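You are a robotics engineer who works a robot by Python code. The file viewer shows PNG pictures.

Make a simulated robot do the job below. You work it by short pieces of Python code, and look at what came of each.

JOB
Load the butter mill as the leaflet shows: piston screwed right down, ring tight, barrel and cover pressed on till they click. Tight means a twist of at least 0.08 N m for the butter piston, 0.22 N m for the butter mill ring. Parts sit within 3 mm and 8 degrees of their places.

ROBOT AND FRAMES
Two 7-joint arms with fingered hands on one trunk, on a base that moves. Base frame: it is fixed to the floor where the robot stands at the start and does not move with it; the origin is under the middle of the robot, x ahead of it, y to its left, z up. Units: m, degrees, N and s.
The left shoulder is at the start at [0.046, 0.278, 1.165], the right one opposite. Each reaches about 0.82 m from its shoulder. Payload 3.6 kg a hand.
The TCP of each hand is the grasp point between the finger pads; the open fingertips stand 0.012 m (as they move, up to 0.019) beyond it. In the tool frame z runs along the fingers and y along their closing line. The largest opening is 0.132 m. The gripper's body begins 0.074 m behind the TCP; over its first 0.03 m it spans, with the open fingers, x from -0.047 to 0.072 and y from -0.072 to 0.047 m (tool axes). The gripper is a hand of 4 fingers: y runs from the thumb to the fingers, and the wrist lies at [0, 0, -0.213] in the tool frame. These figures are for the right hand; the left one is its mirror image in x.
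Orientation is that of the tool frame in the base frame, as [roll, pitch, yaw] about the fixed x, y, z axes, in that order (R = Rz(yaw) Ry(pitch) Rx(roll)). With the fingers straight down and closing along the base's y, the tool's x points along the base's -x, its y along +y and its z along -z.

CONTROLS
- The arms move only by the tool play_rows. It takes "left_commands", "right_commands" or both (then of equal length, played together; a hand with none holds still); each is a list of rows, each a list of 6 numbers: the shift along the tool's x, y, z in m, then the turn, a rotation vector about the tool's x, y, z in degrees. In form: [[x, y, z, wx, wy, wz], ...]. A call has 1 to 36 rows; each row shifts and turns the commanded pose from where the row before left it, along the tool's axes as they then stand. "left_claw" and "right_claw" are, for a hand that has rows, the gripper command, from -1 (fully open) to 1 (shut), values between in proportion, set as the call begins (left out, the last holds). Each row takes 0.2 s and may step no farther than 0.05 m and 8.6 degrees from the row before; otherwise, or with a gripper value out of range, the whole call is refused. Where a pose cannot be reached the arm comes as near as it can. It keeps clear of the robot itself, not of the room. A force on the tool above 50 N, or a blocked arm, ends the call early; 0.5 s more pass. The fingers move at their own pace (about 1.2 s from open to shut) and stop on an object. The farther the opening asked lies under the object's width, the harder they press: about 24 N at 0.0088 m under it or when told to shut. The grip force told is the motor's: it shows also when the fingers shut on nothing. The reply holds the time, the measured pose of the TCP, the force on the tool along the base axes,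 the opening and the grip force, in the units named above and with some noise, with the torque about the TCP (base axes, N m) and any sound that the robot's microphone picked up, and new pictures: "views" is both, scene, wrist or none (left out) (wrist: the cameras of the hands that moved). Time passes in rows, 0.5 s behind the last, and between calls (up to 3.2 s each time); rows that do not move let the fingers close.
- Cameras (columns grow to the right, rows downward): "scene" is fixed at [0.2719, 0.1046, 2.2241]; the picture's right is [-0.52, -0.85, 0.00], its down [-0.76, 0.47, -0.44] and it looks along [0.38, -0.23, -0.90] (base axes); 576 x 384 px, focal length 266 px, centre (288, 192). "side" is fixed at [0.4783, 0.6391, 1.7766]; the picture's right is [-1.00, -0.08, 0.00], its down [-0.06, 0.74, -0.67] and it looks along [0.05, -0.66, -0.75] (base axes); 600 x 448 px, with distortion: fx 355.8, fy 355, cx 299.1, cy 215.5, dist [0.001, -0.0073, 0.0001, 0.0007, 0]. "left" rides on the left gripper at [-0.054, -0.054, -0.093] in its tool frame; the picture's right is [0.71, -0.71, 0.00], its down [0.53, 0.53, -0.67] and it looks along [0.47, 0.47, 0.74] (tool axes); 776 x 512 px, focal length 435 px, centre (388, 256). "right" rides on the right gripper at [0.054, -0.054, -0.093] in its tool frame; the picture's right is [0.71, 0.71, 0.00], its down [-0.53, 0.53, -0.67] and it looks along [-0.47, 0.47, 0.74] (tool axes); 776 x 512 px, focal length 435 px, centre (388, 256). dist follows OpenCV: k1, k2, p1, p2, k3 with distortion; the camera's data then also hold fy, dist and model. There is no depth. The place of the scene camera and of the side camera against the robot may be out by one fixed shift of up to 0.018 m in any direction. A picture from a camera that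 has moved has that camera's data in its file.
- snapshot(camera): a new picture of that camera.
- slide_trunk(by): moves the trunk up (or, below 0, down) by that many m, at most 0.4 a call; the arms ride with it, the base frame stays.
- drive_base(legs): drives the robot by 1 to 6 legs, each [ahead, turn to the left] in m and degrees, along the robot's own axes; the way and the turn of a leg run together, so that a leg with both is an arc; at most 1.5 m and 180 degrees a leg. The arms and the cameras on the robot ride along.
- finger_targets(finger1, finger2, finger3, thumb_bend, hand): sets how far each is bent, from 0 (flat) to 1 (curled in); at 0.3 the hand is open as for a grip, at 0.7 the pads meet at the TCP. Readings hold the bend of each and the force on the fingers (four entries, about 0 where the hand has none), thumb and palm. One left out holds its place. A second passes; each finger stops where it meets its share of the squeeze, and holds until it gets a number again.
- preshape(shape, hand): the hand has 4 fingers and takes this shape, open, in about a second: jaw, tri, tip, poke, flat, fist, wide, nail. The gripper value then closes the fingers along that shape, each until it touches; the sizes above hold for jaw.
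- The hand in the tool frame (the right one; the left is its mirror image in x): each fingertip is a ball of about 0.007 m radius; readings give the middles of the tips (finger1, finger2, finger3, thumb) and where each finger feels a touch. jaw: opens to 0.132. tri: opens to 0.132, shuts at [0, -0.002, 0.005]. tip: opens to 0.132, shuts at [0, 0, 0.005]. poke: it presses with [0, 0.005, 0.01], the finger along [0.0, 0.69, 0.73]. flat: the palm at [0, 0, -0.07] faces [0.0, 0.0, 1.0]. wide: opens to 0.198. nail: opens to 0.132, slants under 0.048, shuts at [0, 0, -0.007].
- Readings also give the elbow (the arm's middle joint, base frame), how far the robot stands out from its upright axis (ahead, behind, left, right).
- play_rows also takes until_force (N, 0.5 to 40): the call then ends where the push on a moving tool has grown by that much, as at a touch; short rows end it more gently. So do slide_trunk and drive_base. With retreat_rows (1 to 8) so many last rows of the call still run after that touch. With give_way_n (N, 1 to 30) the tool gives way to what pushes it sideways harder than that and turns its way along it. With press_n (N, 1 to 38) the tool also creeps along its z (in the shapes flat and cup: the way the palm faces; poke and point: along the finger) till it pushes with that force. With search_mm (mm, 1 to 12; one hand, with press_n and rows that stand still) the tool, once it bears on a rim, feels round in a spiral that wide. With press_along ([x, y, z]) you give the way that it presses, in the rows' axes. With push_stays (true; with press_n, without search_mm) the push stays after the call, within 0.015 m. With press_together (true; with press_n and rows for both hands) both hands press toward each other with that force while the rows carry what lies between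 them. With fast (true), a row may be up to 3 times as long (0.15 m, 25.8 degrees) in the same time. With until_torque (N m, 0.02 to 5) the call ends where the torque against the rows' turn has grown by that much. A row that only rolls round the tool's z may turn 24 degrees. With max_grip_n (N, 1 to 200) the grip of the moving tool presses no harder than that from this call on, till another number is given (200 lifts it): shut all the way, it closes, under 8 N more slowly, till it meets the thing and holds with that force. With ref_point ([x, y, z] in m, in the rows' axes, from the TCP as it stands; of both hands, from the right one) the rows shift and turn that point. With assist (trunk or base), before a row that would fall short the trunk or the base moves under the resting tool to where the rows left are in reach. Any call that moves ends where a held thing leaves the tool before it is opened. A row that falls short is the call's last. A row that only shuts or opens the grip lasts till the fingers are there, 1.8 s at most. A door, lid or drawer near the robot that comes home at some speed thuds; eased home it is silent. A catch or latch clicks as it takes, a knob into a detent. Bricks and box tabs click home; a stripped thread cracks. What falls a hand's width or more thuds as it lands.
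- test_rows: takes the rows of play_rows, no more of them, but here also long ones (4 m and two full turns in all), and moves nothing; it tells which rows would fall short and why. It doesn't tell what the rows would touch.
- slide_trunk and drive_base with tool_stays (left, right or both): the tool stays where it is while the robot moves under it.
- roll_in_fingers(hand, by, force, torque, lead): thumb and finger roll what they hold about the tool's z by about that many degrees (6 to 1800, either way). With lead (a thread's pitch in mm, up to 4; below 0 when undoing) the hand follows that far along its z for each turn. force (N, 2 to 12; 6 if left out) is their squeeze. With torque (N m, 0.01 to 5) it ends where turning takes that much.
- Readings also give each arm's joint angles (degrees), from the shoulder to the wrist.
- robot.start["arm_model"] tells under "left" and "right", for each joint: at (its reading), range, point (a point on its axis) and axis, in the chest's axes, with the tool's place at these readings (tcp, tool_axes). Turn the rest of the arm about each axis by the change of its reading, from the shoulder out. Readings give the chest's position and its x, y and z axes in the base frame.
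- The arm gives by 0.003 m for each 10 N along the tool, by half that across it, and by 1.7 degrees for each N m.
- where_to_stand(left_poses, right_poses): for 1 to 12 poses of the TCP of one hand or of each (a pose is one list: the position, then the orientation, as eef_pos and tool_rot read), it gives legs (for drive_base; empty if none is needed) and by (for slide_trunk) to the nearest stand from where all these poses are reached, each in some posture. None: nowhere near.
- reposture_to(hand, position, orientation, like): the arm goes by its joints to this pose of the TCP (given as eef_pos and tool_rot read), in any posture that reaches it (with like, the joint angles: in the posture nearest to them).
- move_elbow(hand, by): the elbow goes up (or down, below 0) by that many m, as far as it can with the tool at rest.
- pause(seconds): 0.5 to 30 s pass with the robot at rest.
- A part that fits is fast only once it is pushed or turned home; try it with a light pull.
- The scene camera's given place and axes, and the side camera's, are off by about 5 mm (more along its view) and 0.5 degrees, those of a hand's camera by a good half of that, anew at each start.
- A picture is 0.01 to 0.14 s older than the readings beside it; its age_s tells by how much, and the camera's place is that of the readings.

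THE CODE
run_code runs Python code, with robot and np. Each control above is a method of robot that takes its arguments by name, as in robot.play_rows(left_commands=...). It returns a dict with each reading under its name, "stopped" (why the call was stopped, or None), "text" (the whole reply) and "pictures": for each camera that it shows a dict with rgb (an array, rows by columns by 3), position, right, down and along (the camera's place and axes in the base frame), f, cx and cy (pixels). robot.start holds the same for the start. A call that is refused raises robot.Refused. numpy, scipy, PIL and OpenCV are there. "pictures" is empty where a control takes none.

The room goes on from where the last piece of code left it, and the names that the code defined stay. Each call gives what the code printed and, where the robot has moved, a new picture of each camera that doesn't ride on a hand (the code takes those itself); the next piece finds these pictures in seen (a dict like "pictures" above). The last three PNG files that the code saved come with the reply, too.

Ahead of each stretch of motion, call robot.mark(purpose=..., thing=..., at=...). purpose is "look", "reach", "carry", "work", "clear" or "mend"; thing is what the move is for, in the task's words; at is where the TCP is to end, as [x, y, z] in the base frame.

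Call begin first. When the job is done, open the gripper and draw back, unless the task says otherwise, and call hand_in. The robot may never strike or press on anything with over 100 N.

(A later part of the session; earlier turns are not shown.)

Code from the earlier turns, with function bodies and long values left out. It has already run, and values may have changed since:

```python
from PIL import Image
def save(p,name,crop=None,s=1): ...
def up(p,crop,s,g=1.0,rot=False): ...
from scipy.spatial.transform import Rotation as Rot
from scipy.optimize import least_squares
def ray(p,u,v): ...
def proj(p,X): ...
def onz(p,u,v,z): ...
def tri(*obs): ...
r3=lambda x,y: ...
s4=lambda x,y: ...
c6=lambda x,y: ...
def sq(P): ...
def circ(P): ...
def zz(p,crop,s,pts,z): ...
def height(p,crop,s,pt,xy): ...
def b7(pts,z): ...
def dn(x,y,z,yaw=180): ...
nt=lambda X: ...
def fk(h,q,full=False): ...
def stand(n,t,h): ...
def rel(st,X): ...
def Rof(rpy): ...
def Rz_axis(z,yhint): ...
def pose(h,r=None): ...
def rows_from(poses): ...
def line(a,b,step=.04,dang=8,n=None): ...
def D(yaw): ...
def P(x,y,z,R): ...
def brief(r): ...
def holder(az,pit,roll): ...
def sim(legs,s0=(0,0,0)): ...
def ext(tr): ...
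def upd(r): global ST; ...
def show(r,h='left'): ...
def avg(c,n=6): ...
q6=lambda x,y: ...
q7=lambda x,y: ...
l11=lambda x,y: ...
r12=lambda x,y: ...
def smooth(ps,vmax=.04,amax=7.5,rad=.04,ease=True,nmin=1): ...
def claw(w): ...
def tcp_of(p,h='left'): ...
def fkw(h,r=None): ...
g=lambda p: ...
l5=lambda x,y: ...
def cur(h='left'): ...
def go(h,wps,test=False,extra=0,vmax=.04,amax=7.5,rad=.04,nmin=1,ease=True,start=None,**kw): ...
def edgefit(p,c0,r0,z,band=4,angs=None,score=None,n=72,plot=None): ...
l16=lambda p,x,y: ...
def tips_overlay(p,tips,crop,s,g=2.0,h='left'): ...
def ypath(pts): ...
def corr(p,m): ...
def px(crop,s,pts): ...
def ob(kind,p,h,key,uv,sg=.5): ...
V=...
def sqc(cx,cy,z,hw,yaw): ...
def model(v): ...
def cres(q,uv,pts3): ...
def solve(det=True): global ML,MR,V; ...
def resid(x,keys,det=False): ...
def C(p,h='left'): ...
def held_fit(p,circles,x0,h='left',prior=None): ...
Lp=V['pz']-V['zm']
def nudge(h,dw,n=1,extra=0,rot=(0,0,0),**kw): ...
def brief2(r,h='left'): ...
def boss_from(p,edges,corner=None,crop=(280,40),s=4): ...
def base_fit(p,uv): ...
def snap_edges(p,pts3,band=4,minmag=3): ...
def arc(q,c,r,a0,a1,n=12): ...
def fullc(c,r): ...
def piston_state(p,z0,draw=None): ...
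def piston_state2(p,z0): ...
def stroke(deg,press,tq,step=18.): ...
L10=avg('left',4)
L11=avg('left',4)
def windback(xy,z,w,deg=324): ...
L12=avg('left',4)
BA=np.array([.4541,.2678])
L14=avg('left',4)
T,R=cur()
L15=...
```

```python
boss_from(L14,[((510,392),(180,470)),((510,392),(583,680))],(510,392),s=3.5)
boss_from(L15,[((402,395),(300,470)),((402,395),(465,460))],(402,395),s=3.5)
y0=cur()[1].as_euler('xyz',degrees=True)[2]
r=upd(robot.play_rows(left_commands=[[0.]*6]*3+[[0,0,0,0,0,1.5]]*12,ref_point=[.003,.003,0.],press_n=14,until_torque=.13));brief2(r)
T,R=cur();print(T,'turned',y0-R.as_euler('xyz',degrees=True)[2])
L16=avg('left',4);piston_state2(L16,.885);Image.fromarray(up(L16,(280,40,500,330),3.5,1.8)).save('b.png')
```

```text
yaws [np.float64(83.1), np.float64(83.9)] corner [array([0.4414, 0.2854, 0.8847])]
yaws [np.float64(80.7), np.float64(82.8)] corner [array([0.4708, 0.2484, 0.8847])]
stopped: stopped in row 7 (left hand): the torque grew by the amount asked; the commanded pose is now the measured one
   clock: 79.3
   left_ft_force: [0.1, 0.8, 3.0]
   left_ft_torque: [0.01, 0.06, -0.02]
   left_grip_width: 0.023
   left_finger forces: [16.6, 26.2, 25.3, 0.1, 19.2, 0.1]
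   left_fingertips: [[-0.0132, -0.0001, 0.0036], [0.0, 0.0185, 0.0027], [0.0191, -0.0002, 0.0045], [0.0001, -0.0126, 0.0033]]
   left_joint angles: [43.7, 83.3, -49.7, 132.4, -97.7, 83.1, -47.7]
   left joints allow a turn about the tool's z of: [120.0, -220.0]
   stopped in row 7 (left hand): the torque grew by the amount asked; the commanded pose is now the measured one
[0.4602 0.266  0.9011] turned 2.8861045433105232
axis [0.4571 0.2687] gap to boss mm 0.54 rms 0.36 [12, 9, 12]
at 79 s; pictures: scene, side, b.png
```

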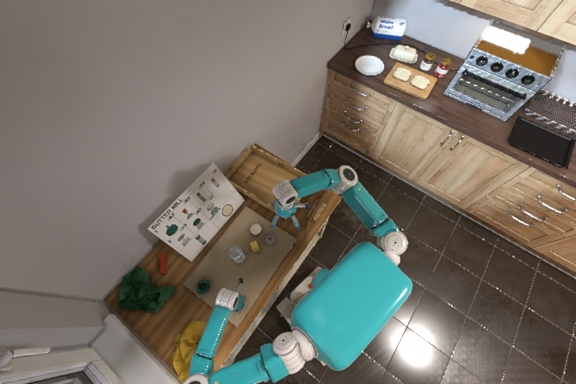

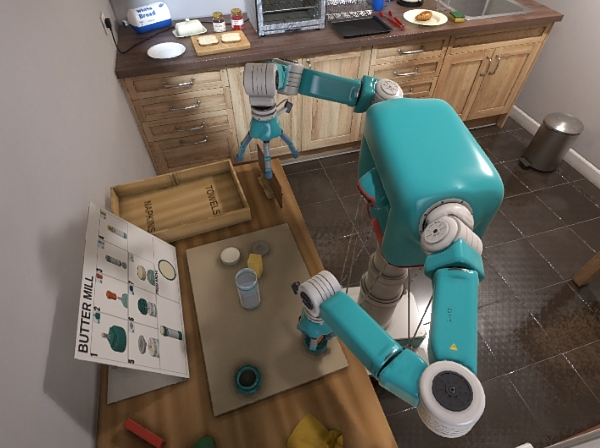

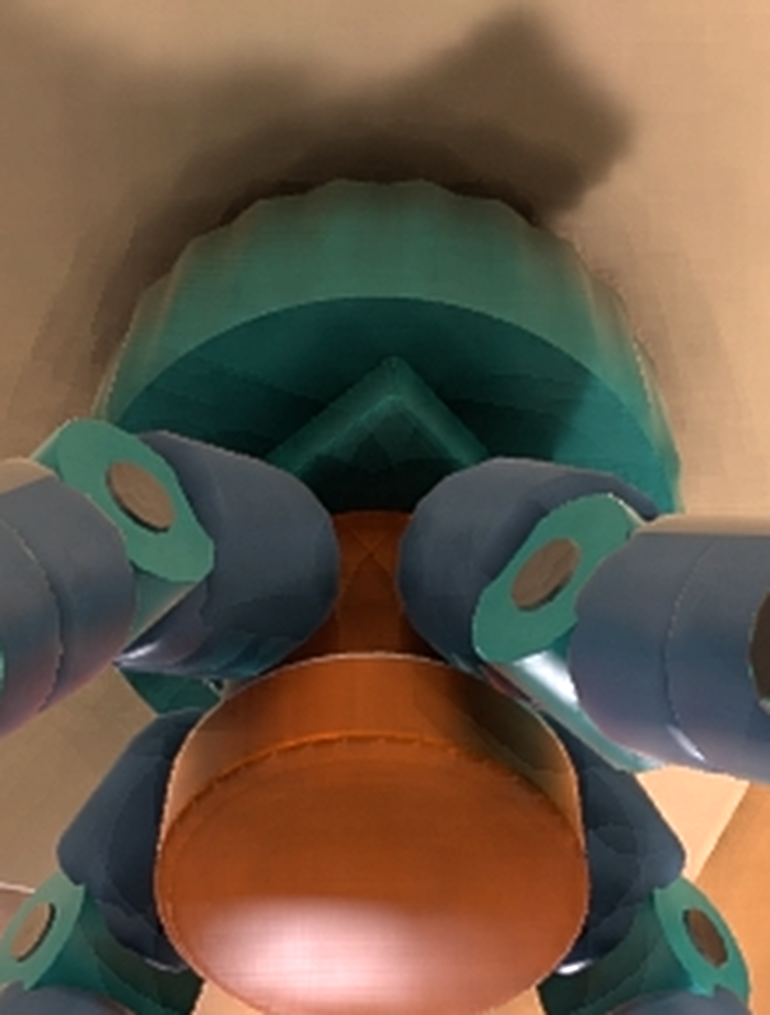

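```python
BR=np.array([V['cx'],V['cy']]);T,R=cur()
robot.mark(purpose='reach',thing='barrel',at=[float(BR[0]),float(BR[1]),.964])
wp=ypath([(T[0],T[1],.99,173),(.56,.21,1.035,176),(*BR,1.035,178),(*BR,1.012,178)])
ps=[(T,R)]+smooth([(T,R)]+wp,rad=[.05,.04,.015]);rows=[[0.]*6]+rows_from(ps)
print(brief(robot.test_rows(left_commands=rows)),len(rows))
r=upd(robot.play_rows(left_commands=rows,left_claw=claw(.082)));brief2(r);T,R=cur();print(T,R.as_euler('xyz',degrees=True))
L17=avg('left',6);save(L17,'a.png',s=1.6);Image.fromarray(up(L17,(270,40,500,330),4,2.0)).save('b.png')
```

```text
every row is in reach 11
stopped: None
   clock: 83.1
   left_ft_force: [-0.7, -0.7, -0.5]
   left_ft_torque: [-0.03, 0.01, 0.02]
   left_grip_width: 0.0813
   left_finger forces: [0.0, 0.0, 0.0, 0.1, 0.0, 0.0]
   left_fingertips: [[-0.0468, -0.0006, 0.0056], [0.0002, 0.0477, 0.005], [0.0475, 0.0002, 0.0048], [0.0003, -0.0474, 0.0045]]
   left_joint angles: [80.2, 50.8, -60.3, 92.8, -89.1, 99.2, -44.1]
   left joints allow a turn about the tool's z of: [120.0, -210.0]
[0.6487 0.1625 1.0117] [179.9547  -0.1514 178.0001]
at 83 s; pictures: scene, side, a.png, b.png
```

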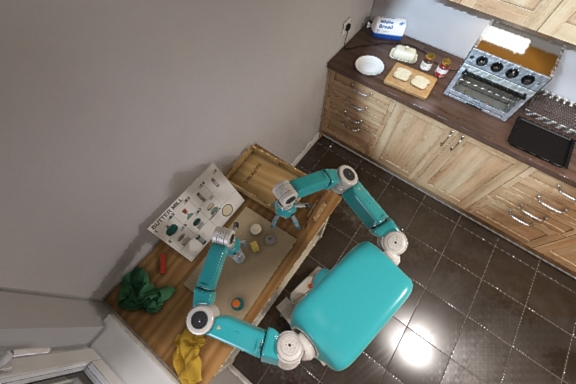

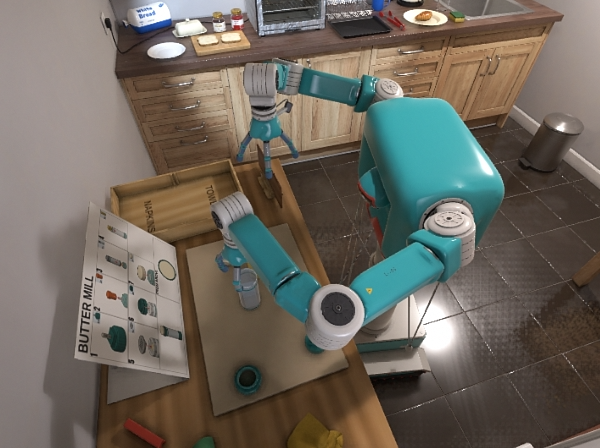

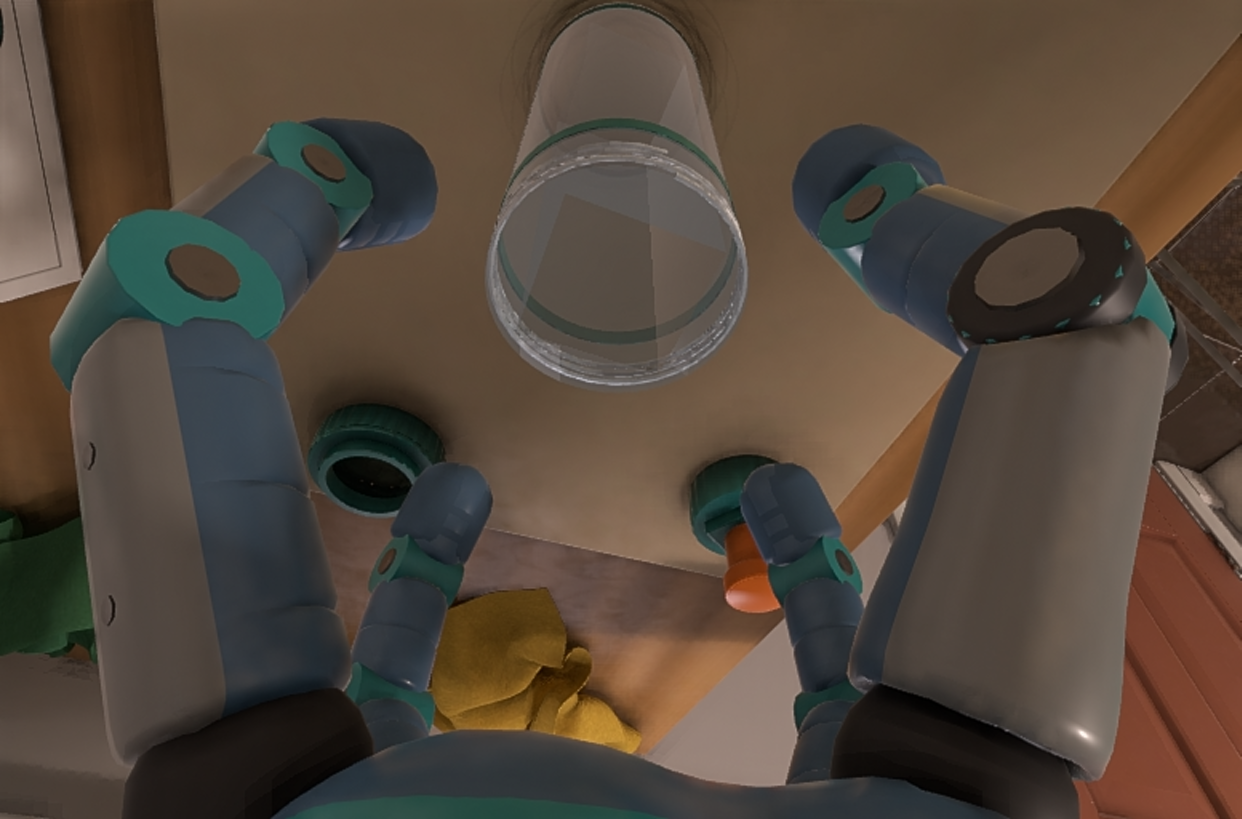

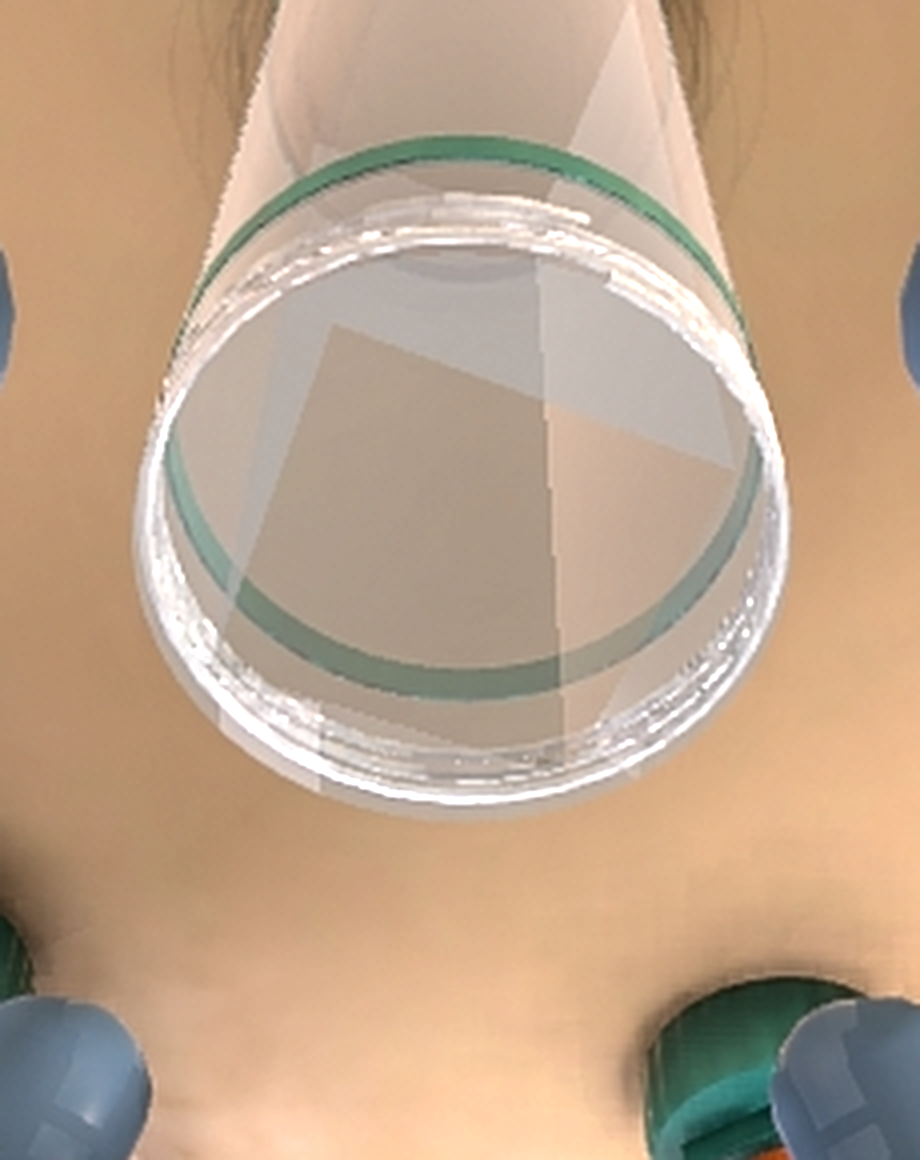

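```python
q=C(L17);cr=(270,40)
for z in (.976,.978,.980,.982):
    c=circ(zz(q,cr,4,[(135,520),(160,650),(230,740),(340,803),(470,822),(600,793),(720,715),(778,610),(790,520)],z))
    A=zz(q,cr,4,[(333,323),(738,470),(228,620),(340,705),(480,755)],z)
    e=A[1]-A[0];e2=A[2]-A[0];u=e/np.linalg.norm(e);nn=np.array([-u[1],u[0],0])
    print(z,c[:2],'side',np.linalg.norm(e).round(4),abs((A[4]-A[0])@nn).round(4),'yaw',np.degrees(np.arctan2(e[1],e[0]))%90,np.degrees(np.arctan2(e2[1],e2[0]))%90,'centre',(A[0]+A[1])/2+nn*((A[4]-A[0])@nn)/2)
for z in (.958,.961,.964):
    print('band top',z,circ(zz(q,cr,4,[(225,275),(330,190),(465,160),(600,192),(700,270),(215,545),(320,635),(460,668),(600,642),(710,555)],z))[:2],'x',circ(zz(q,cr,4,[(225,275),(330,190),(465,160),(600,192),(700,270),(200,570),(320,668),(460,700),(600,675),(720,585)],z)))
Image.fromarray(up(L17,(300,0,480,130),6,2.2)).save('a.png')
```

```text
0.976 (array([0.6467, 0.165 ]), np.float64(57.1)) side 0.0356 0.0361 yaw 21.80348705506225 21.629626124802726 centre [0.6465 0.165  0.976 ]
0.978 (array([0.6475, 0.164 ]), np.float64(56.2)) side 0.035 0.0356 yaw 21.803487055062305 21.6296261248026 centre [0.6473 0.164  0.978 ]
0.98 (array([0.6484, 0.1631]), np.float64(55.3)) side 0.0345 0.035 yaw 21.80348705506225 21.629626124802627 centre [0.6482 0.1631 0.98  ]
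0.982 (array([0.6492, 0.1621]), np.float64(54.4)) side 0.034 0.0345 yaw 21.80348705506225 21.62962612480267 centre [0.649  0.1621 0.982 ]
band top 0.958 (array([0.6485, 0.1626]), np.float64(53.0)) x (array([0.6471, 0.1642]), np.float64(56.6), array([-0.3,  0. ,  0.2, -0. , -0.2,  0.6, -0.2, -0.5, -0.1,  0.5]))
band top 0.961 (array([0.6496, 0.1614]), np.float64(51.9)) x (array([0.6482, 0.163 ]), np.float64(55.5), array([-0.3,  0. ,  0.2, -0. , -0.2,  0.6, -0.2, -0.5, -0.1,  0.5]))
band top 0.964 (array([0.6507, 0.1602]), np.float64(50.9)) x (array([0.6493, 0.1618]), np.float64(54.3), array([-0.3,  0. ,  0.2, -0. , -0.2,  0.6, -0.2, -0.5, -0.1,  0.5]))
at 83 s; pictures: a.png
```

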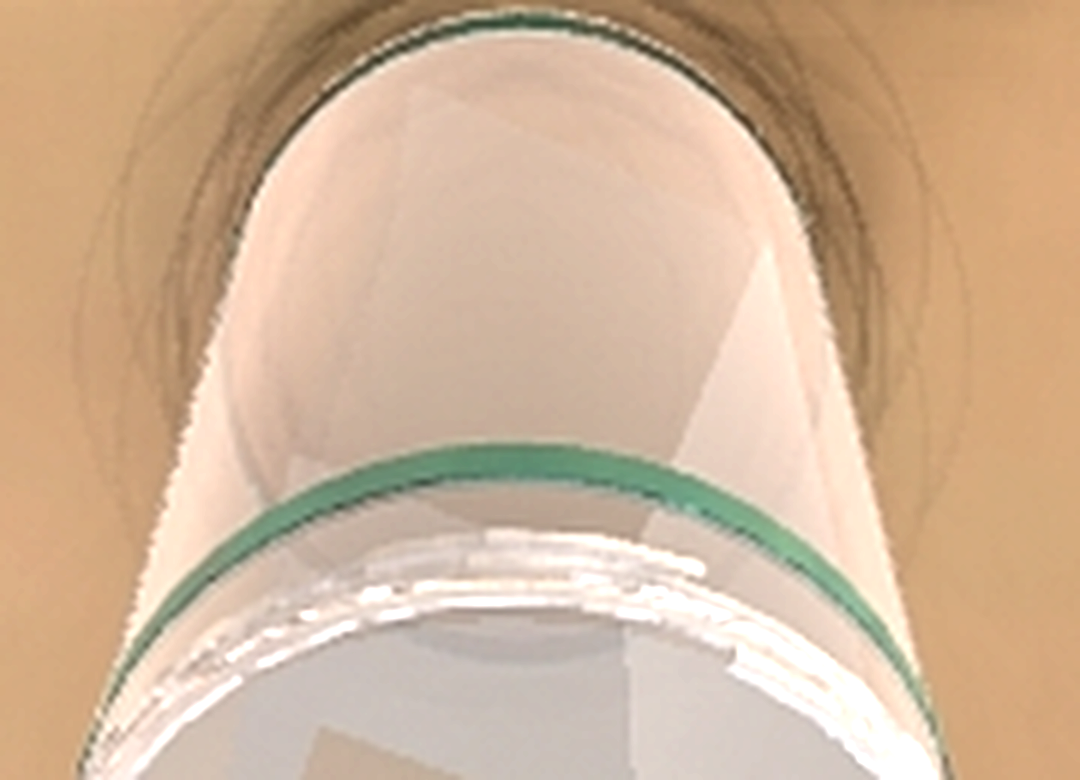

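```python
BR=np.array([.6482,.1628])
r=go('left',[P(*BR,.957,D(178))],vmax=.025)
L18=avg('left',4)
r=upd(robot.play_rows(left_commands=[[0.]*6]*2,left_claw=1.0));brief2(r);print(r['left_touch'])
L19=avg('left',6);print(cur()[0])
Image.fromarray(up(L18,(220,20,560,440),2.6,2.0)).save('a.png');Image.fromarray(up(L19,(220,20,560,440),2.6,2.0)).save('b.png')
```

```text
at [0.6467 0.1616 0.9559] [-179.83    0.16  177.91] err mm [-1.5 -1.2 -1.1]
stopped: None
   clock: 86.2
   left_ft_force: [-0.5, -1.3, -0.4]
   left_mean force: [0.01, -0.02, 0.14]
   left_ft_torque: [-0.02, 0.01, -0.02]
   left_grip_width: 0.0484
   left_finger forces: [20.9, 20.8, 20.2, 0.0, 22.8, 0.1]
   left_fingertips: [[-0.0306, -0.0006, 0.0054], [0.0014, 0.032, 0.0056], [0.03, 0.0002, 0.0048], [-0.0004, -0.0296, 0.0049]]
   left_joint angles: [76.1, 50.7, -62.5, 94.4, -92.6, 94.4, -43.9]
   left joints allow a turn about the tool's z of: [120.0, -220.0]
[[-0.0288, 0.0, 0.0046], [0.0, 0.0283, 0.005], [0.0275, -0.0003, 0.0049], [0.0, -0.0262, 0.0049]]
[0.6471 0.1621 0.9556]
at 86 s; pictures: scene, side, a.png, b.png
```

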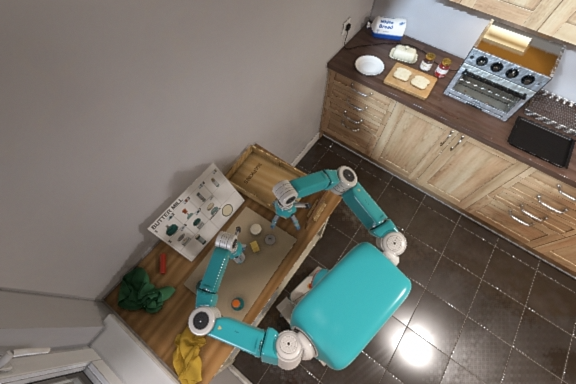

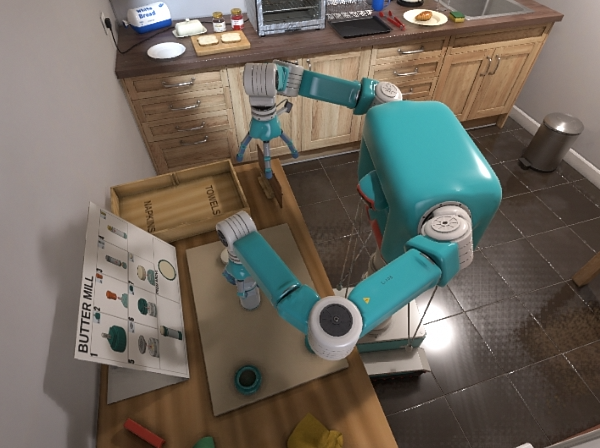

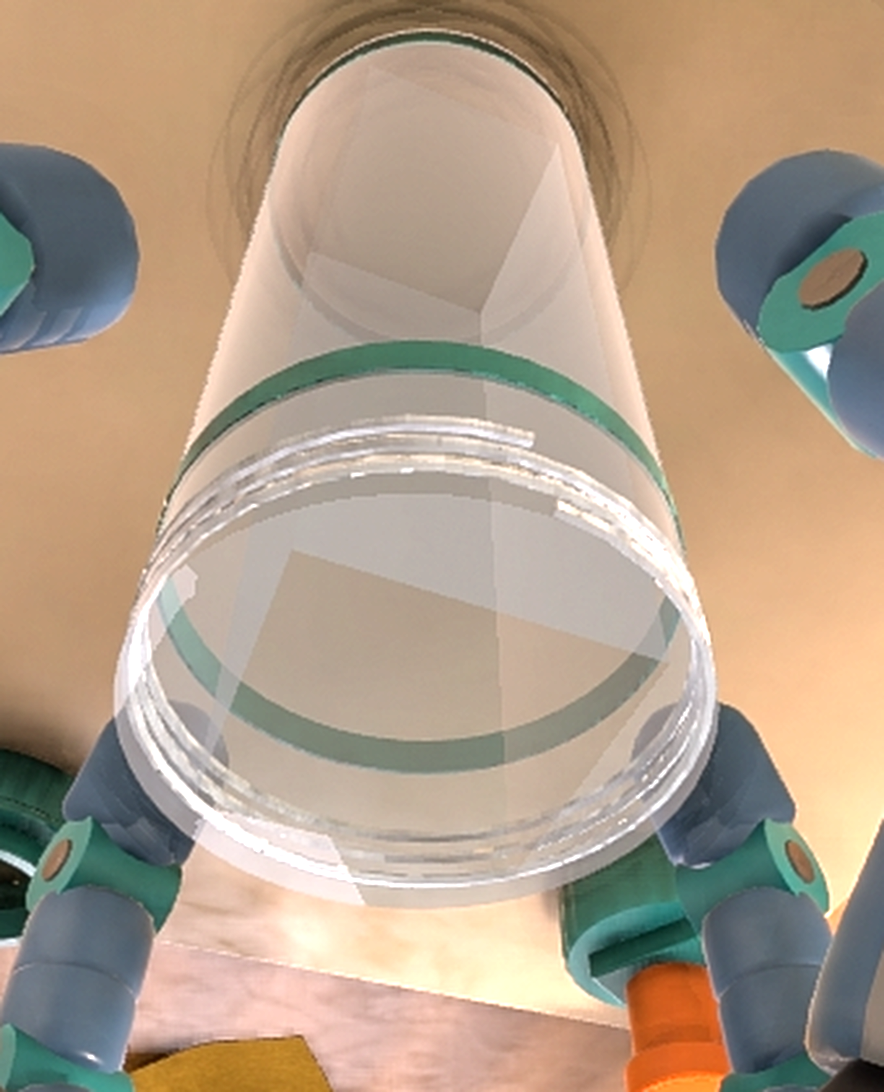

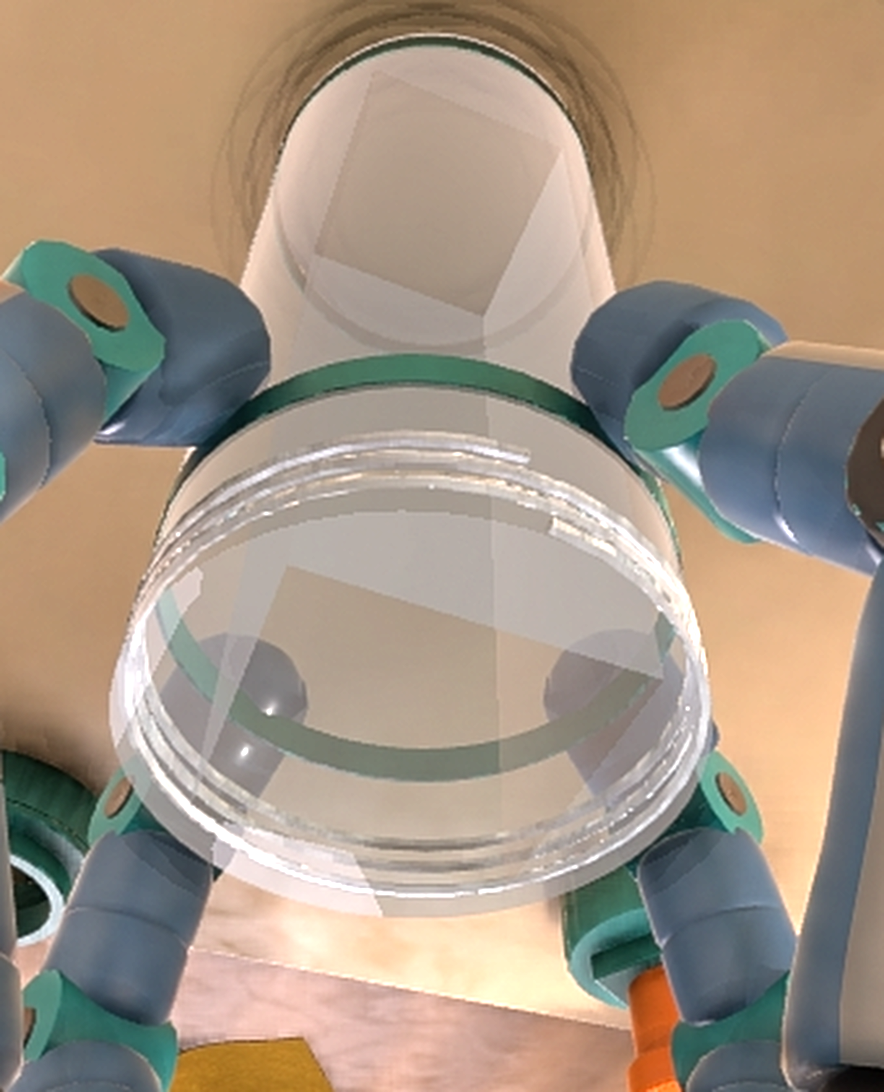

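```python
BA=np.array([.457,.268]);T,R=cur()
robot.mark(purpose='carry',thing='barrel',at=[float(BA[0]),float(BA[1]),.98])
wp=ypath([(T[0],T[1],1.045,176),(*BA,1.052,147.5),(*BA,1.036,147.5)])
t=go('left',wp,test=True,rad=[.07,.012])
r=go('left',wp,rad=[.07,.012],vmax=.035);brief2(r)
L20=avg('left',6);save(L20,'a.png',s=1.6);Image.fromarray(up(L20,(290,0,490,200),5,2.0)).save('b.png');Image.fromarray(up(L20,(220,100,560,400),3.5,2.0)).save('c.png')
```

```text
10 rows: every row is in reach
at [0.4579 0.2675 1.0378] [-179.98    0.01  147.6 ] err mm [ 0.9 -0.5  1.8]
stopped: None
   clock: 88.9
   left_ft_force: [-0.3, 0.1, -1.3]
   left_ft_torque: [0.03, 0.02, -0.01]
   left_grip_width: 0.0486
   left_finger forces: [21.5, 21.6, 20.3, 0.1, 23.6, 0.0]
   left_fingertips: [[-0.0306, -0.0006, 0.0054], [0.0014, 0.032, 0.0056], [0.03, 0.0002, 0.0048], [-0.0004, -0.0296, 0.0049]]
   left_joint angles: [68.5, 93.6, -50.1, 131.5, -72.4, 92.2, -76.1]
   left joints allow a turn about the tool's z of: [100.0, -250.0]
at 89 s; pictures: scene, side, a.png, b.png, c.png
```

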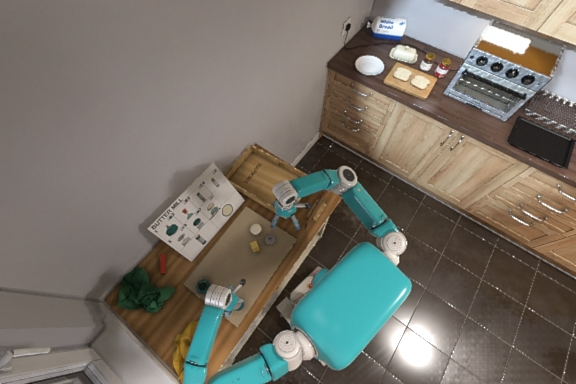

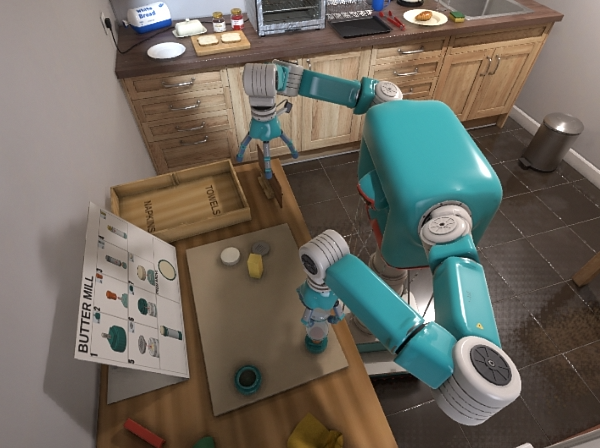

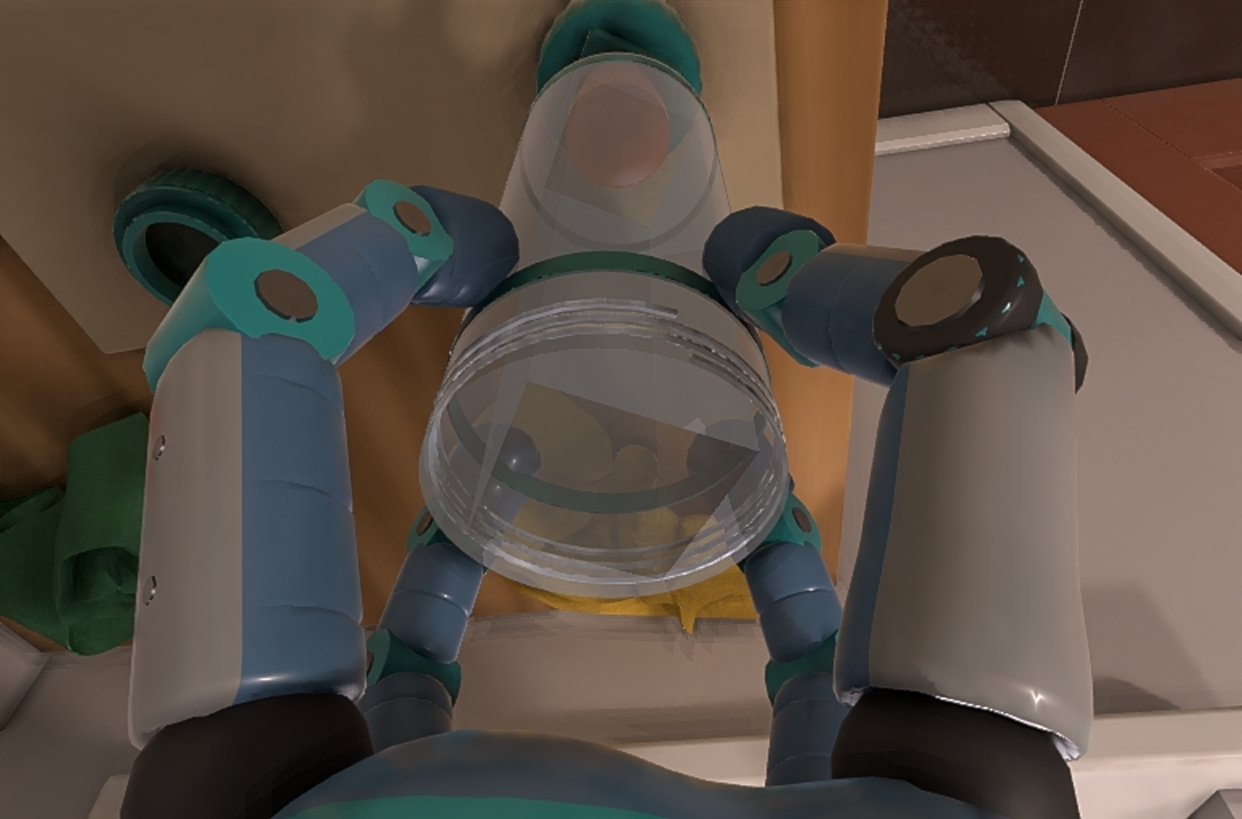

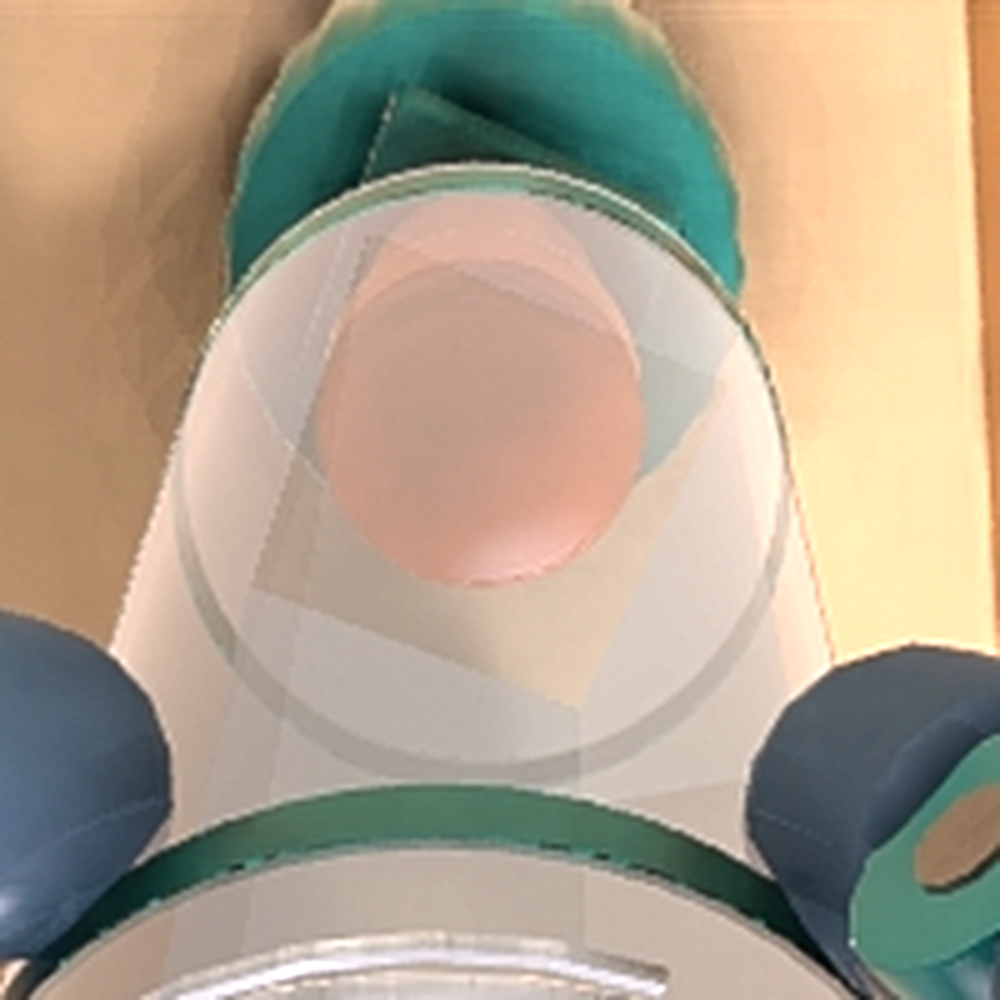

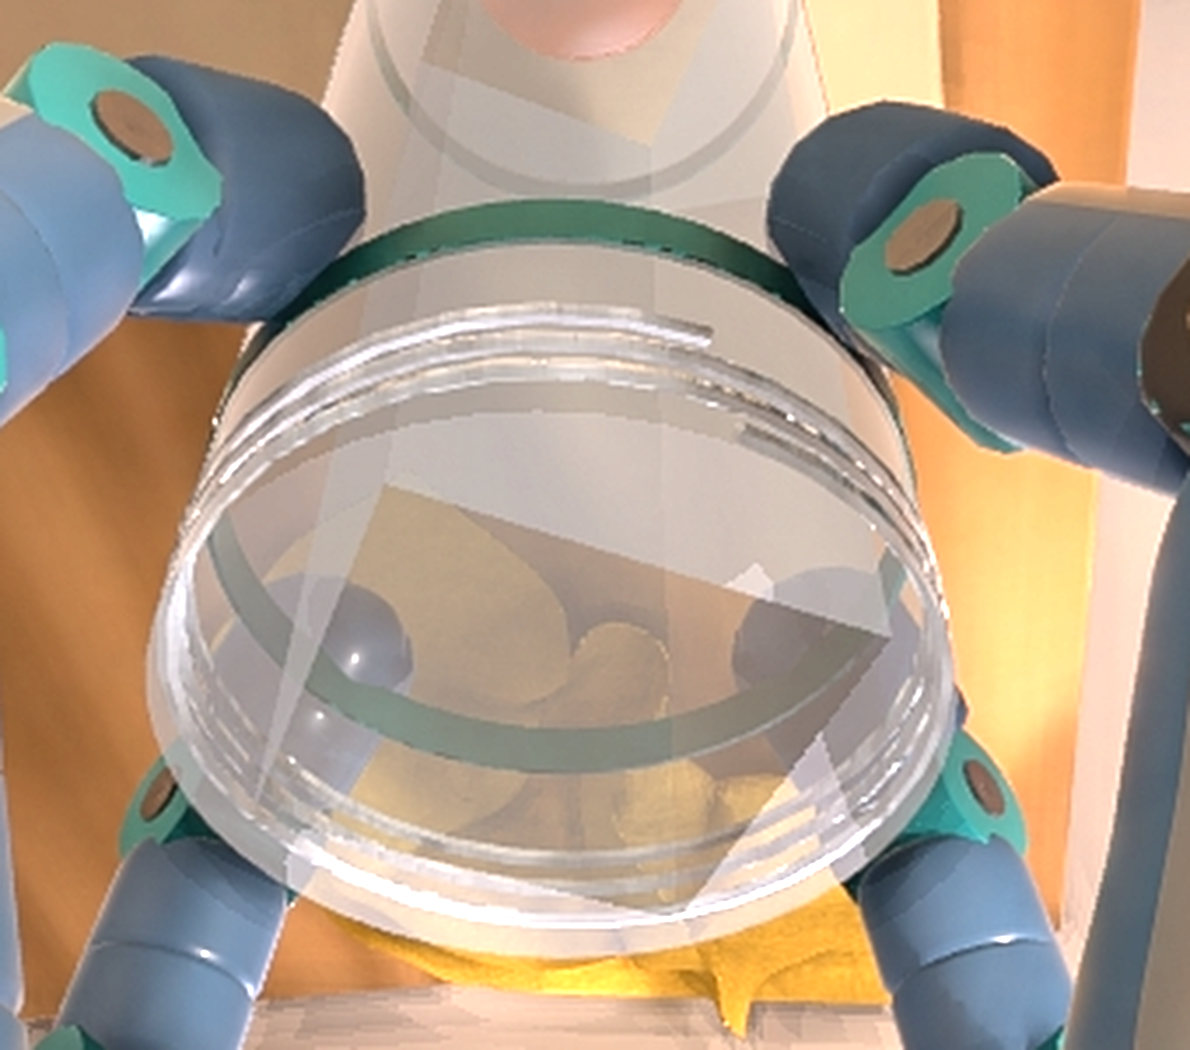

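```python
def box_fit(p,sets,x0,h='left'):
    """sets: (dz down along the part, half width, uv corners). x0: world origin xyz, yaw"""
    q=C(p,h)
    def pts(x,dz,hw):
        R=Rot.from_rotvec(np.radians([x[3],x[4],0]))*Rot.from_euler('z',x[5],degrees=True)
        return x[:3]/1000+R.apply(sqc(0,0,-dz,hw,0)),R
    def f(x):
        out=[]
        for dz,hw,uv in sets:
            U=proj(q,pts(x,dz,hw)[0]);out+= [w-U[np.argmin(((U-w)**2).sum(1))] for w in uv]
        return np.concatenate(out)
    s=least_squares(f,np.array([x0[0]*1000,x0[1]*1000,x0[2]*1000,0,0,x0[3]]));x=s.x
    print('origin',x[:3]/1000,'tilt',x[3:5].round(2),'yaw',x[5].round(2),'res',s.fun.round(1));return x[:3]/1000,pts(x,0,0)[1]
o,Rb=box_fit(L20,[(0,.01735,px((220,100),3.5,[(385,484),(890,635),(680,912),(255,805)])),(.126,.01735,px((290,0),5,[(366,235),(722,375),(583,709),(253,591)]))],[.458,.268,1.062,81])
bot=o+Rb.apply([0,0,-.126]);print('bottom',bot)
T,R=tcp_of(L20);bt=R.inv().apply(bot-T);RbT=R.inv()*Rb;print('in tool',bt,R.inv().apply(o-T))
q=C(L20)
print('piston top',circ(zz(q,(290,0),5,[(318,420),(350,325),(410,270),(480,257),(560,280),(620,340),(645,420),(620,510),(560,567),(480,586),(400,565),(340,500)],V['zboss']+Lp)))
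print('base top',circ(zz(q,(290,0),5,[(226,250),(255,150),(330,60),(480,15),(620,50),(710,150),(745,270),(690,435),(290,440)],V['zsh'])))
boss_from(L20,[((395,100),(330,325)),((395,100),(665,235)),((665,235),(645,300))],(395,100),(290,0),5)
```

```text
origin [0.4588 0.2696 1.0608] tilt [-1.14  0.1 ] yaw 81.31 res [ 0.2 -0.1  0.4  0.7  0.2  0.8 -0.6 -1.2  0.4  1.1 -2.3 -1.2  0.2 -0.5  1.4  0.3]
bottom [0.4586 0.2671 0.9348]
in tool [-0.0007  0.      0.103 ] [ 0.0004  0.0022 -0.023 ]
piston top (array([0.4586, 0.268 ]), np.float64(32.0), array([ 0. , -0.1,  0.3,  0. , -0.1, -0.2,  0.1,  0.1,  0.1, -0. ,  0.1, -0.2]))
base top (array([0.4585, 0.2682]), np.float64(57.1), array([ 0.5,  0.3,  0.1, -0.7, -0.1, -0. ,  0.5, -0.1, -0.6]))
yaws [np.float64(83.3), np.float64(78.0), np.float64(87.2)] corner [array([0.4721, 0.2491, 0.8847])]
at 89 s; pictures: none, as the robot has not moved
```

```python
BA=np.array([.4586,.2681])
Rt=Rot.from_euler('z',81.,degrees=True)*RbT.inv()
tg=lambda z:(np.r_[BA,z]-Rt.apply(bt),Rt)
print(tg(.93)[0],Rt.as_euler('xyz',degrees=True))
T,R=cur();ps=[(T,R),tg(.930),tg(.925),tg(.920),tg(.916),tg(.911),tg(.906),tg(.901),tg(.896),tg(.892),tg(.8885)]
r=upd(robot.play_rows(left_commands=rows_from(ps),until_force=3));brief2(r)
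T,R=cur();print('bottom',T+R.apply(bt),(R*RbT).as_euler('xyz',degrees=True))
L21=avg('left',6);Image.fromarray(up(L21,(290,0,490,200),5,2.0)).save('b.png')
```

```text
[0.4578 0.2665 1.033 ] [178.9939  -0.5136 147.2917]
stopped: None
   clock: 91.4
   left_ft_force: [0.4, 0.3, -1.6]
   left_ft_torque: [-0.03, -0.03, -0.02]
   left_grip_width: 0.0486
   left_finger forces: [21.9, 22.6, 20.6, 0.0, 23.7, 0.0]
   left_fingertips: [[-0.0306, -0.0006, 0.0054], [0.0014, 0.032, 0.0056], [0.03, 0.0002, 0.0048], [-0.0004, -0.0296, 0.0049]]
   left_joint angles: [62.8, 91.7, -53.2, 133.9, -80.7, 87.7, -74.8]
   left joints allow a turn about the tool's z of: [90.0, -240.0]
bottom [0.4582 0.2709 0.8854] [ 0.07    0.0047 80.9033]
at 91 s; pictures: scene, side, b.png
```

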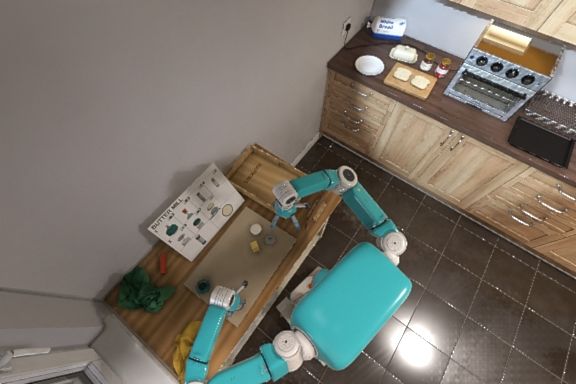

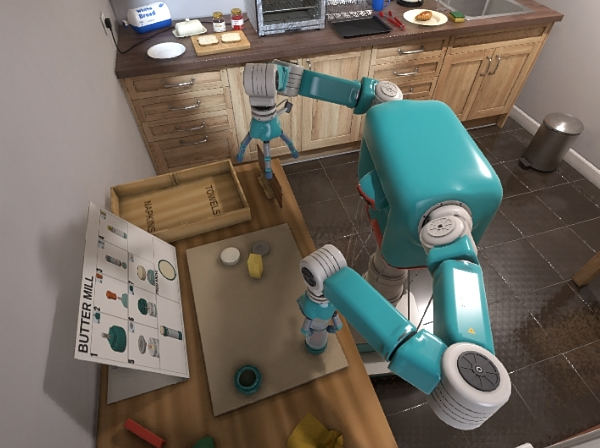

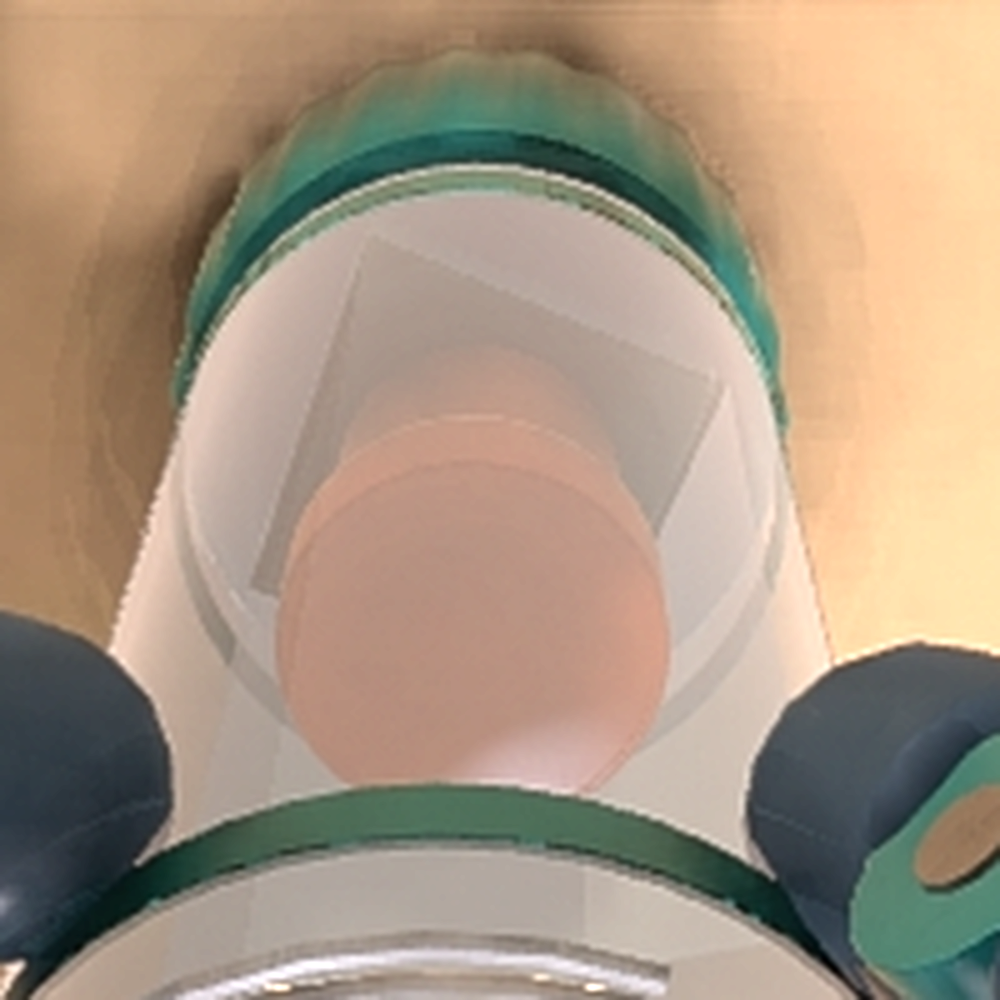

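```python
q=C(L21);T,R=tcp_of(L21);b=T+R.apply(bt)
print('barrel bottom',b,circ(zz(q,(290,0),5,[(215,330),(280,235),(380,178),(480,161),(600,182),(700,255),(760,355)],b[2])))
print('base',circ(zz(q,(290,0),5,[(185,365),(240,245),(330,170),(410,138),(490,128),(580,142),(660,182),(730,255),(780,370)],V['zsh'])))
print('piston top',circ(zz(q,(290,0),5,[(278,650),(310,545),(385,480),(475,460),(570,485),(640,555),(670,650),(625,765),(330,765)],V['zboss']+Lp)))
Image.fromarray(up(L21,(330,35,450,135),9,2.0)).save('a.png')
a=up(L21,(330,35,450,135),9,1).astype(float);a=np.clip((a-a.mean((0,1)))*7+128,0,255).astype(np.uint8);Image.fromarray(a).save('b.png')
```

```text
barrel bottom [0.4582 0.2709 0.8854] (array([0.4584, 0.2697]), np.float64(53.7), array([-0.1,  0.2, -0.1, -0.1,  0.1,  0. , -0. ]))
base (array([0.4581, 0.2714]), np.float64(57.6), array([ 0.1,  0.1, -0.2, -0.2, -0. ,  0.1,  0.2, -0. , -0.1]))
piston top (array([0.4583, 0.271 ]), np.float64(31.8), array([ 0. , -0.1,  0.1,  0.1,  0.1, -0.3, -0. ,  0.2, -0.1]))
at 91 s; pictures: a.png, b.png
```

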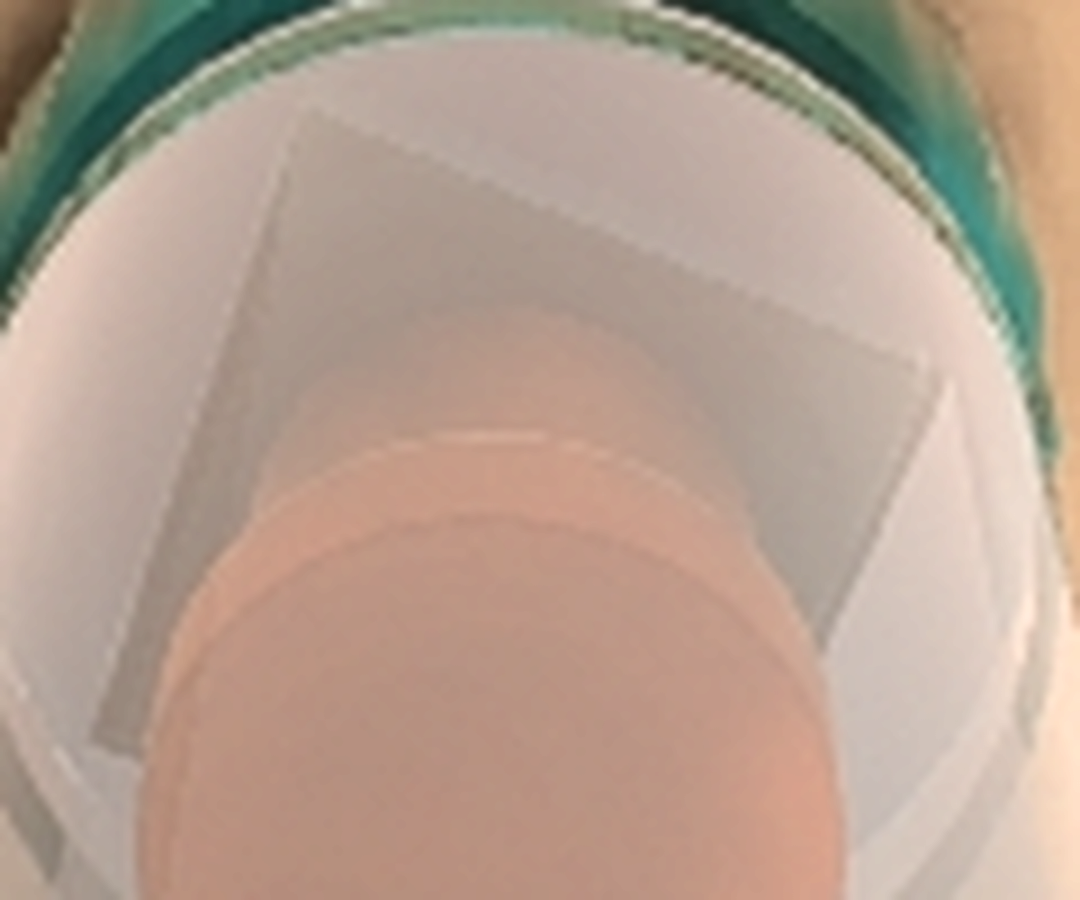

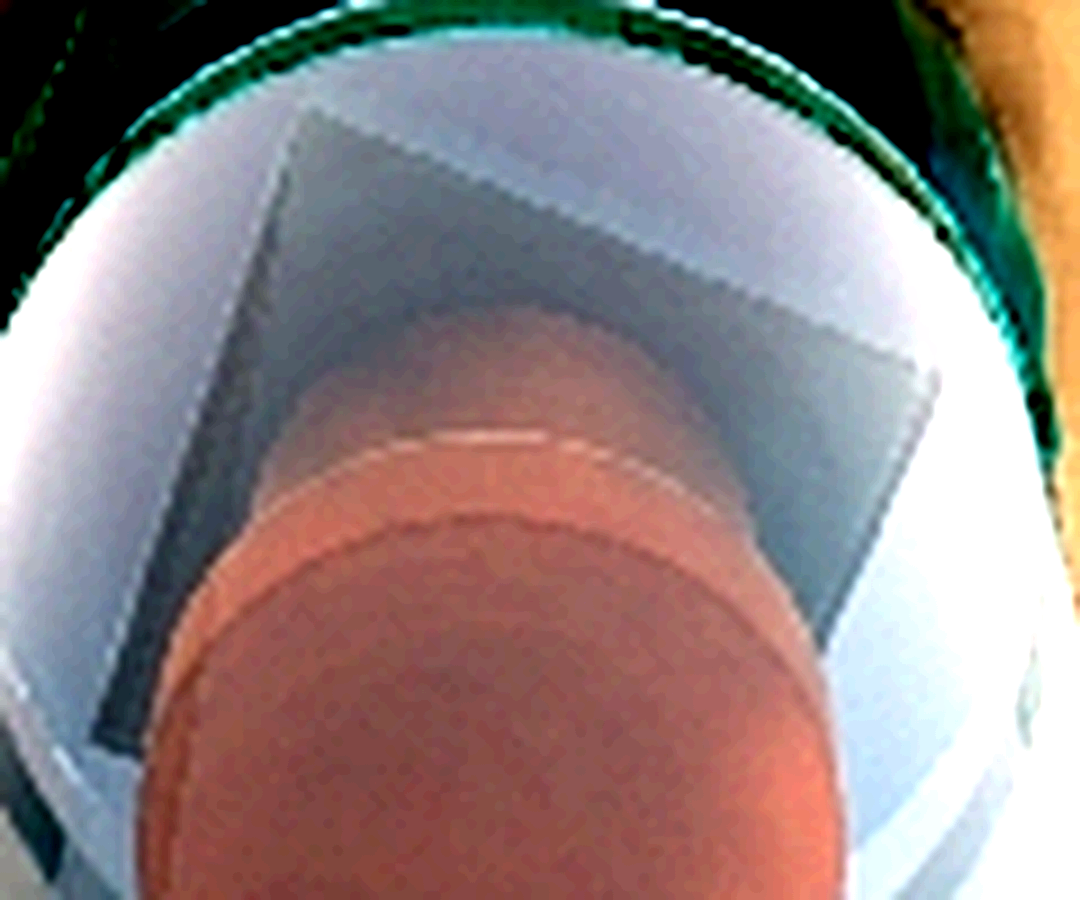

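```python
robot.mark(purpose='work',thing='barrel',at=[.4575,.2695,.98])
r=nudge('left',[0,0,-.013],n=9,until_force=7);brief2(r)
T,R=cur();print('bottom',T+R.apply(bt),(R*RbT).as_euler('xyz',degrees=True))
L22=avg('left',6);Image.fromarray(up(L22,(290,0,490,200),5,2.0)).save('b.png')
```

```text
moved [-0.5 -0.5 -2.9] at [0.457  0.2687 0.9854] [179.06  -0.46 147.11]
stopped: stopped in row 7 (left hand): the force on the tool changed by as much as was asked; the commanded pose now lies on the row's line, as far along as the tool got
   clock: 93.2
   left_ft_force: [-0.5, -0.9, 0.4]
   left_ft_torque: [-0.05, -0.02, -0.02]
   left_grip_width: 0.0484
   left_finger forces: [22.8, 23.7, 21.4, 0.0, 24.3, 0.0]
   left_fingertips: [[-0.0306, -0.0006, 0.0054], [-0.0003, 0.0313, 0.0051], [0.03, 0.0002, 0.0048], [-0.0004, -0.0296, 0.0049]]
   left_joint angles: [62.3, 91.8, -53.3, 134.0, -81.2, 87.3, -74.8]
   left joints allow a turn about the tool's z of: [90.0, -240.0]
   stopped in row 7 (left hand): the force on the tool changed by as much as was asked; the commanded pose now lies on the row's line, as far along as the tool got
bottom [0.4579 0.2702 0.8825] [-0.0278  0.0811 80.8144]
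at 93 s; pictures: scene, side, b.png
```

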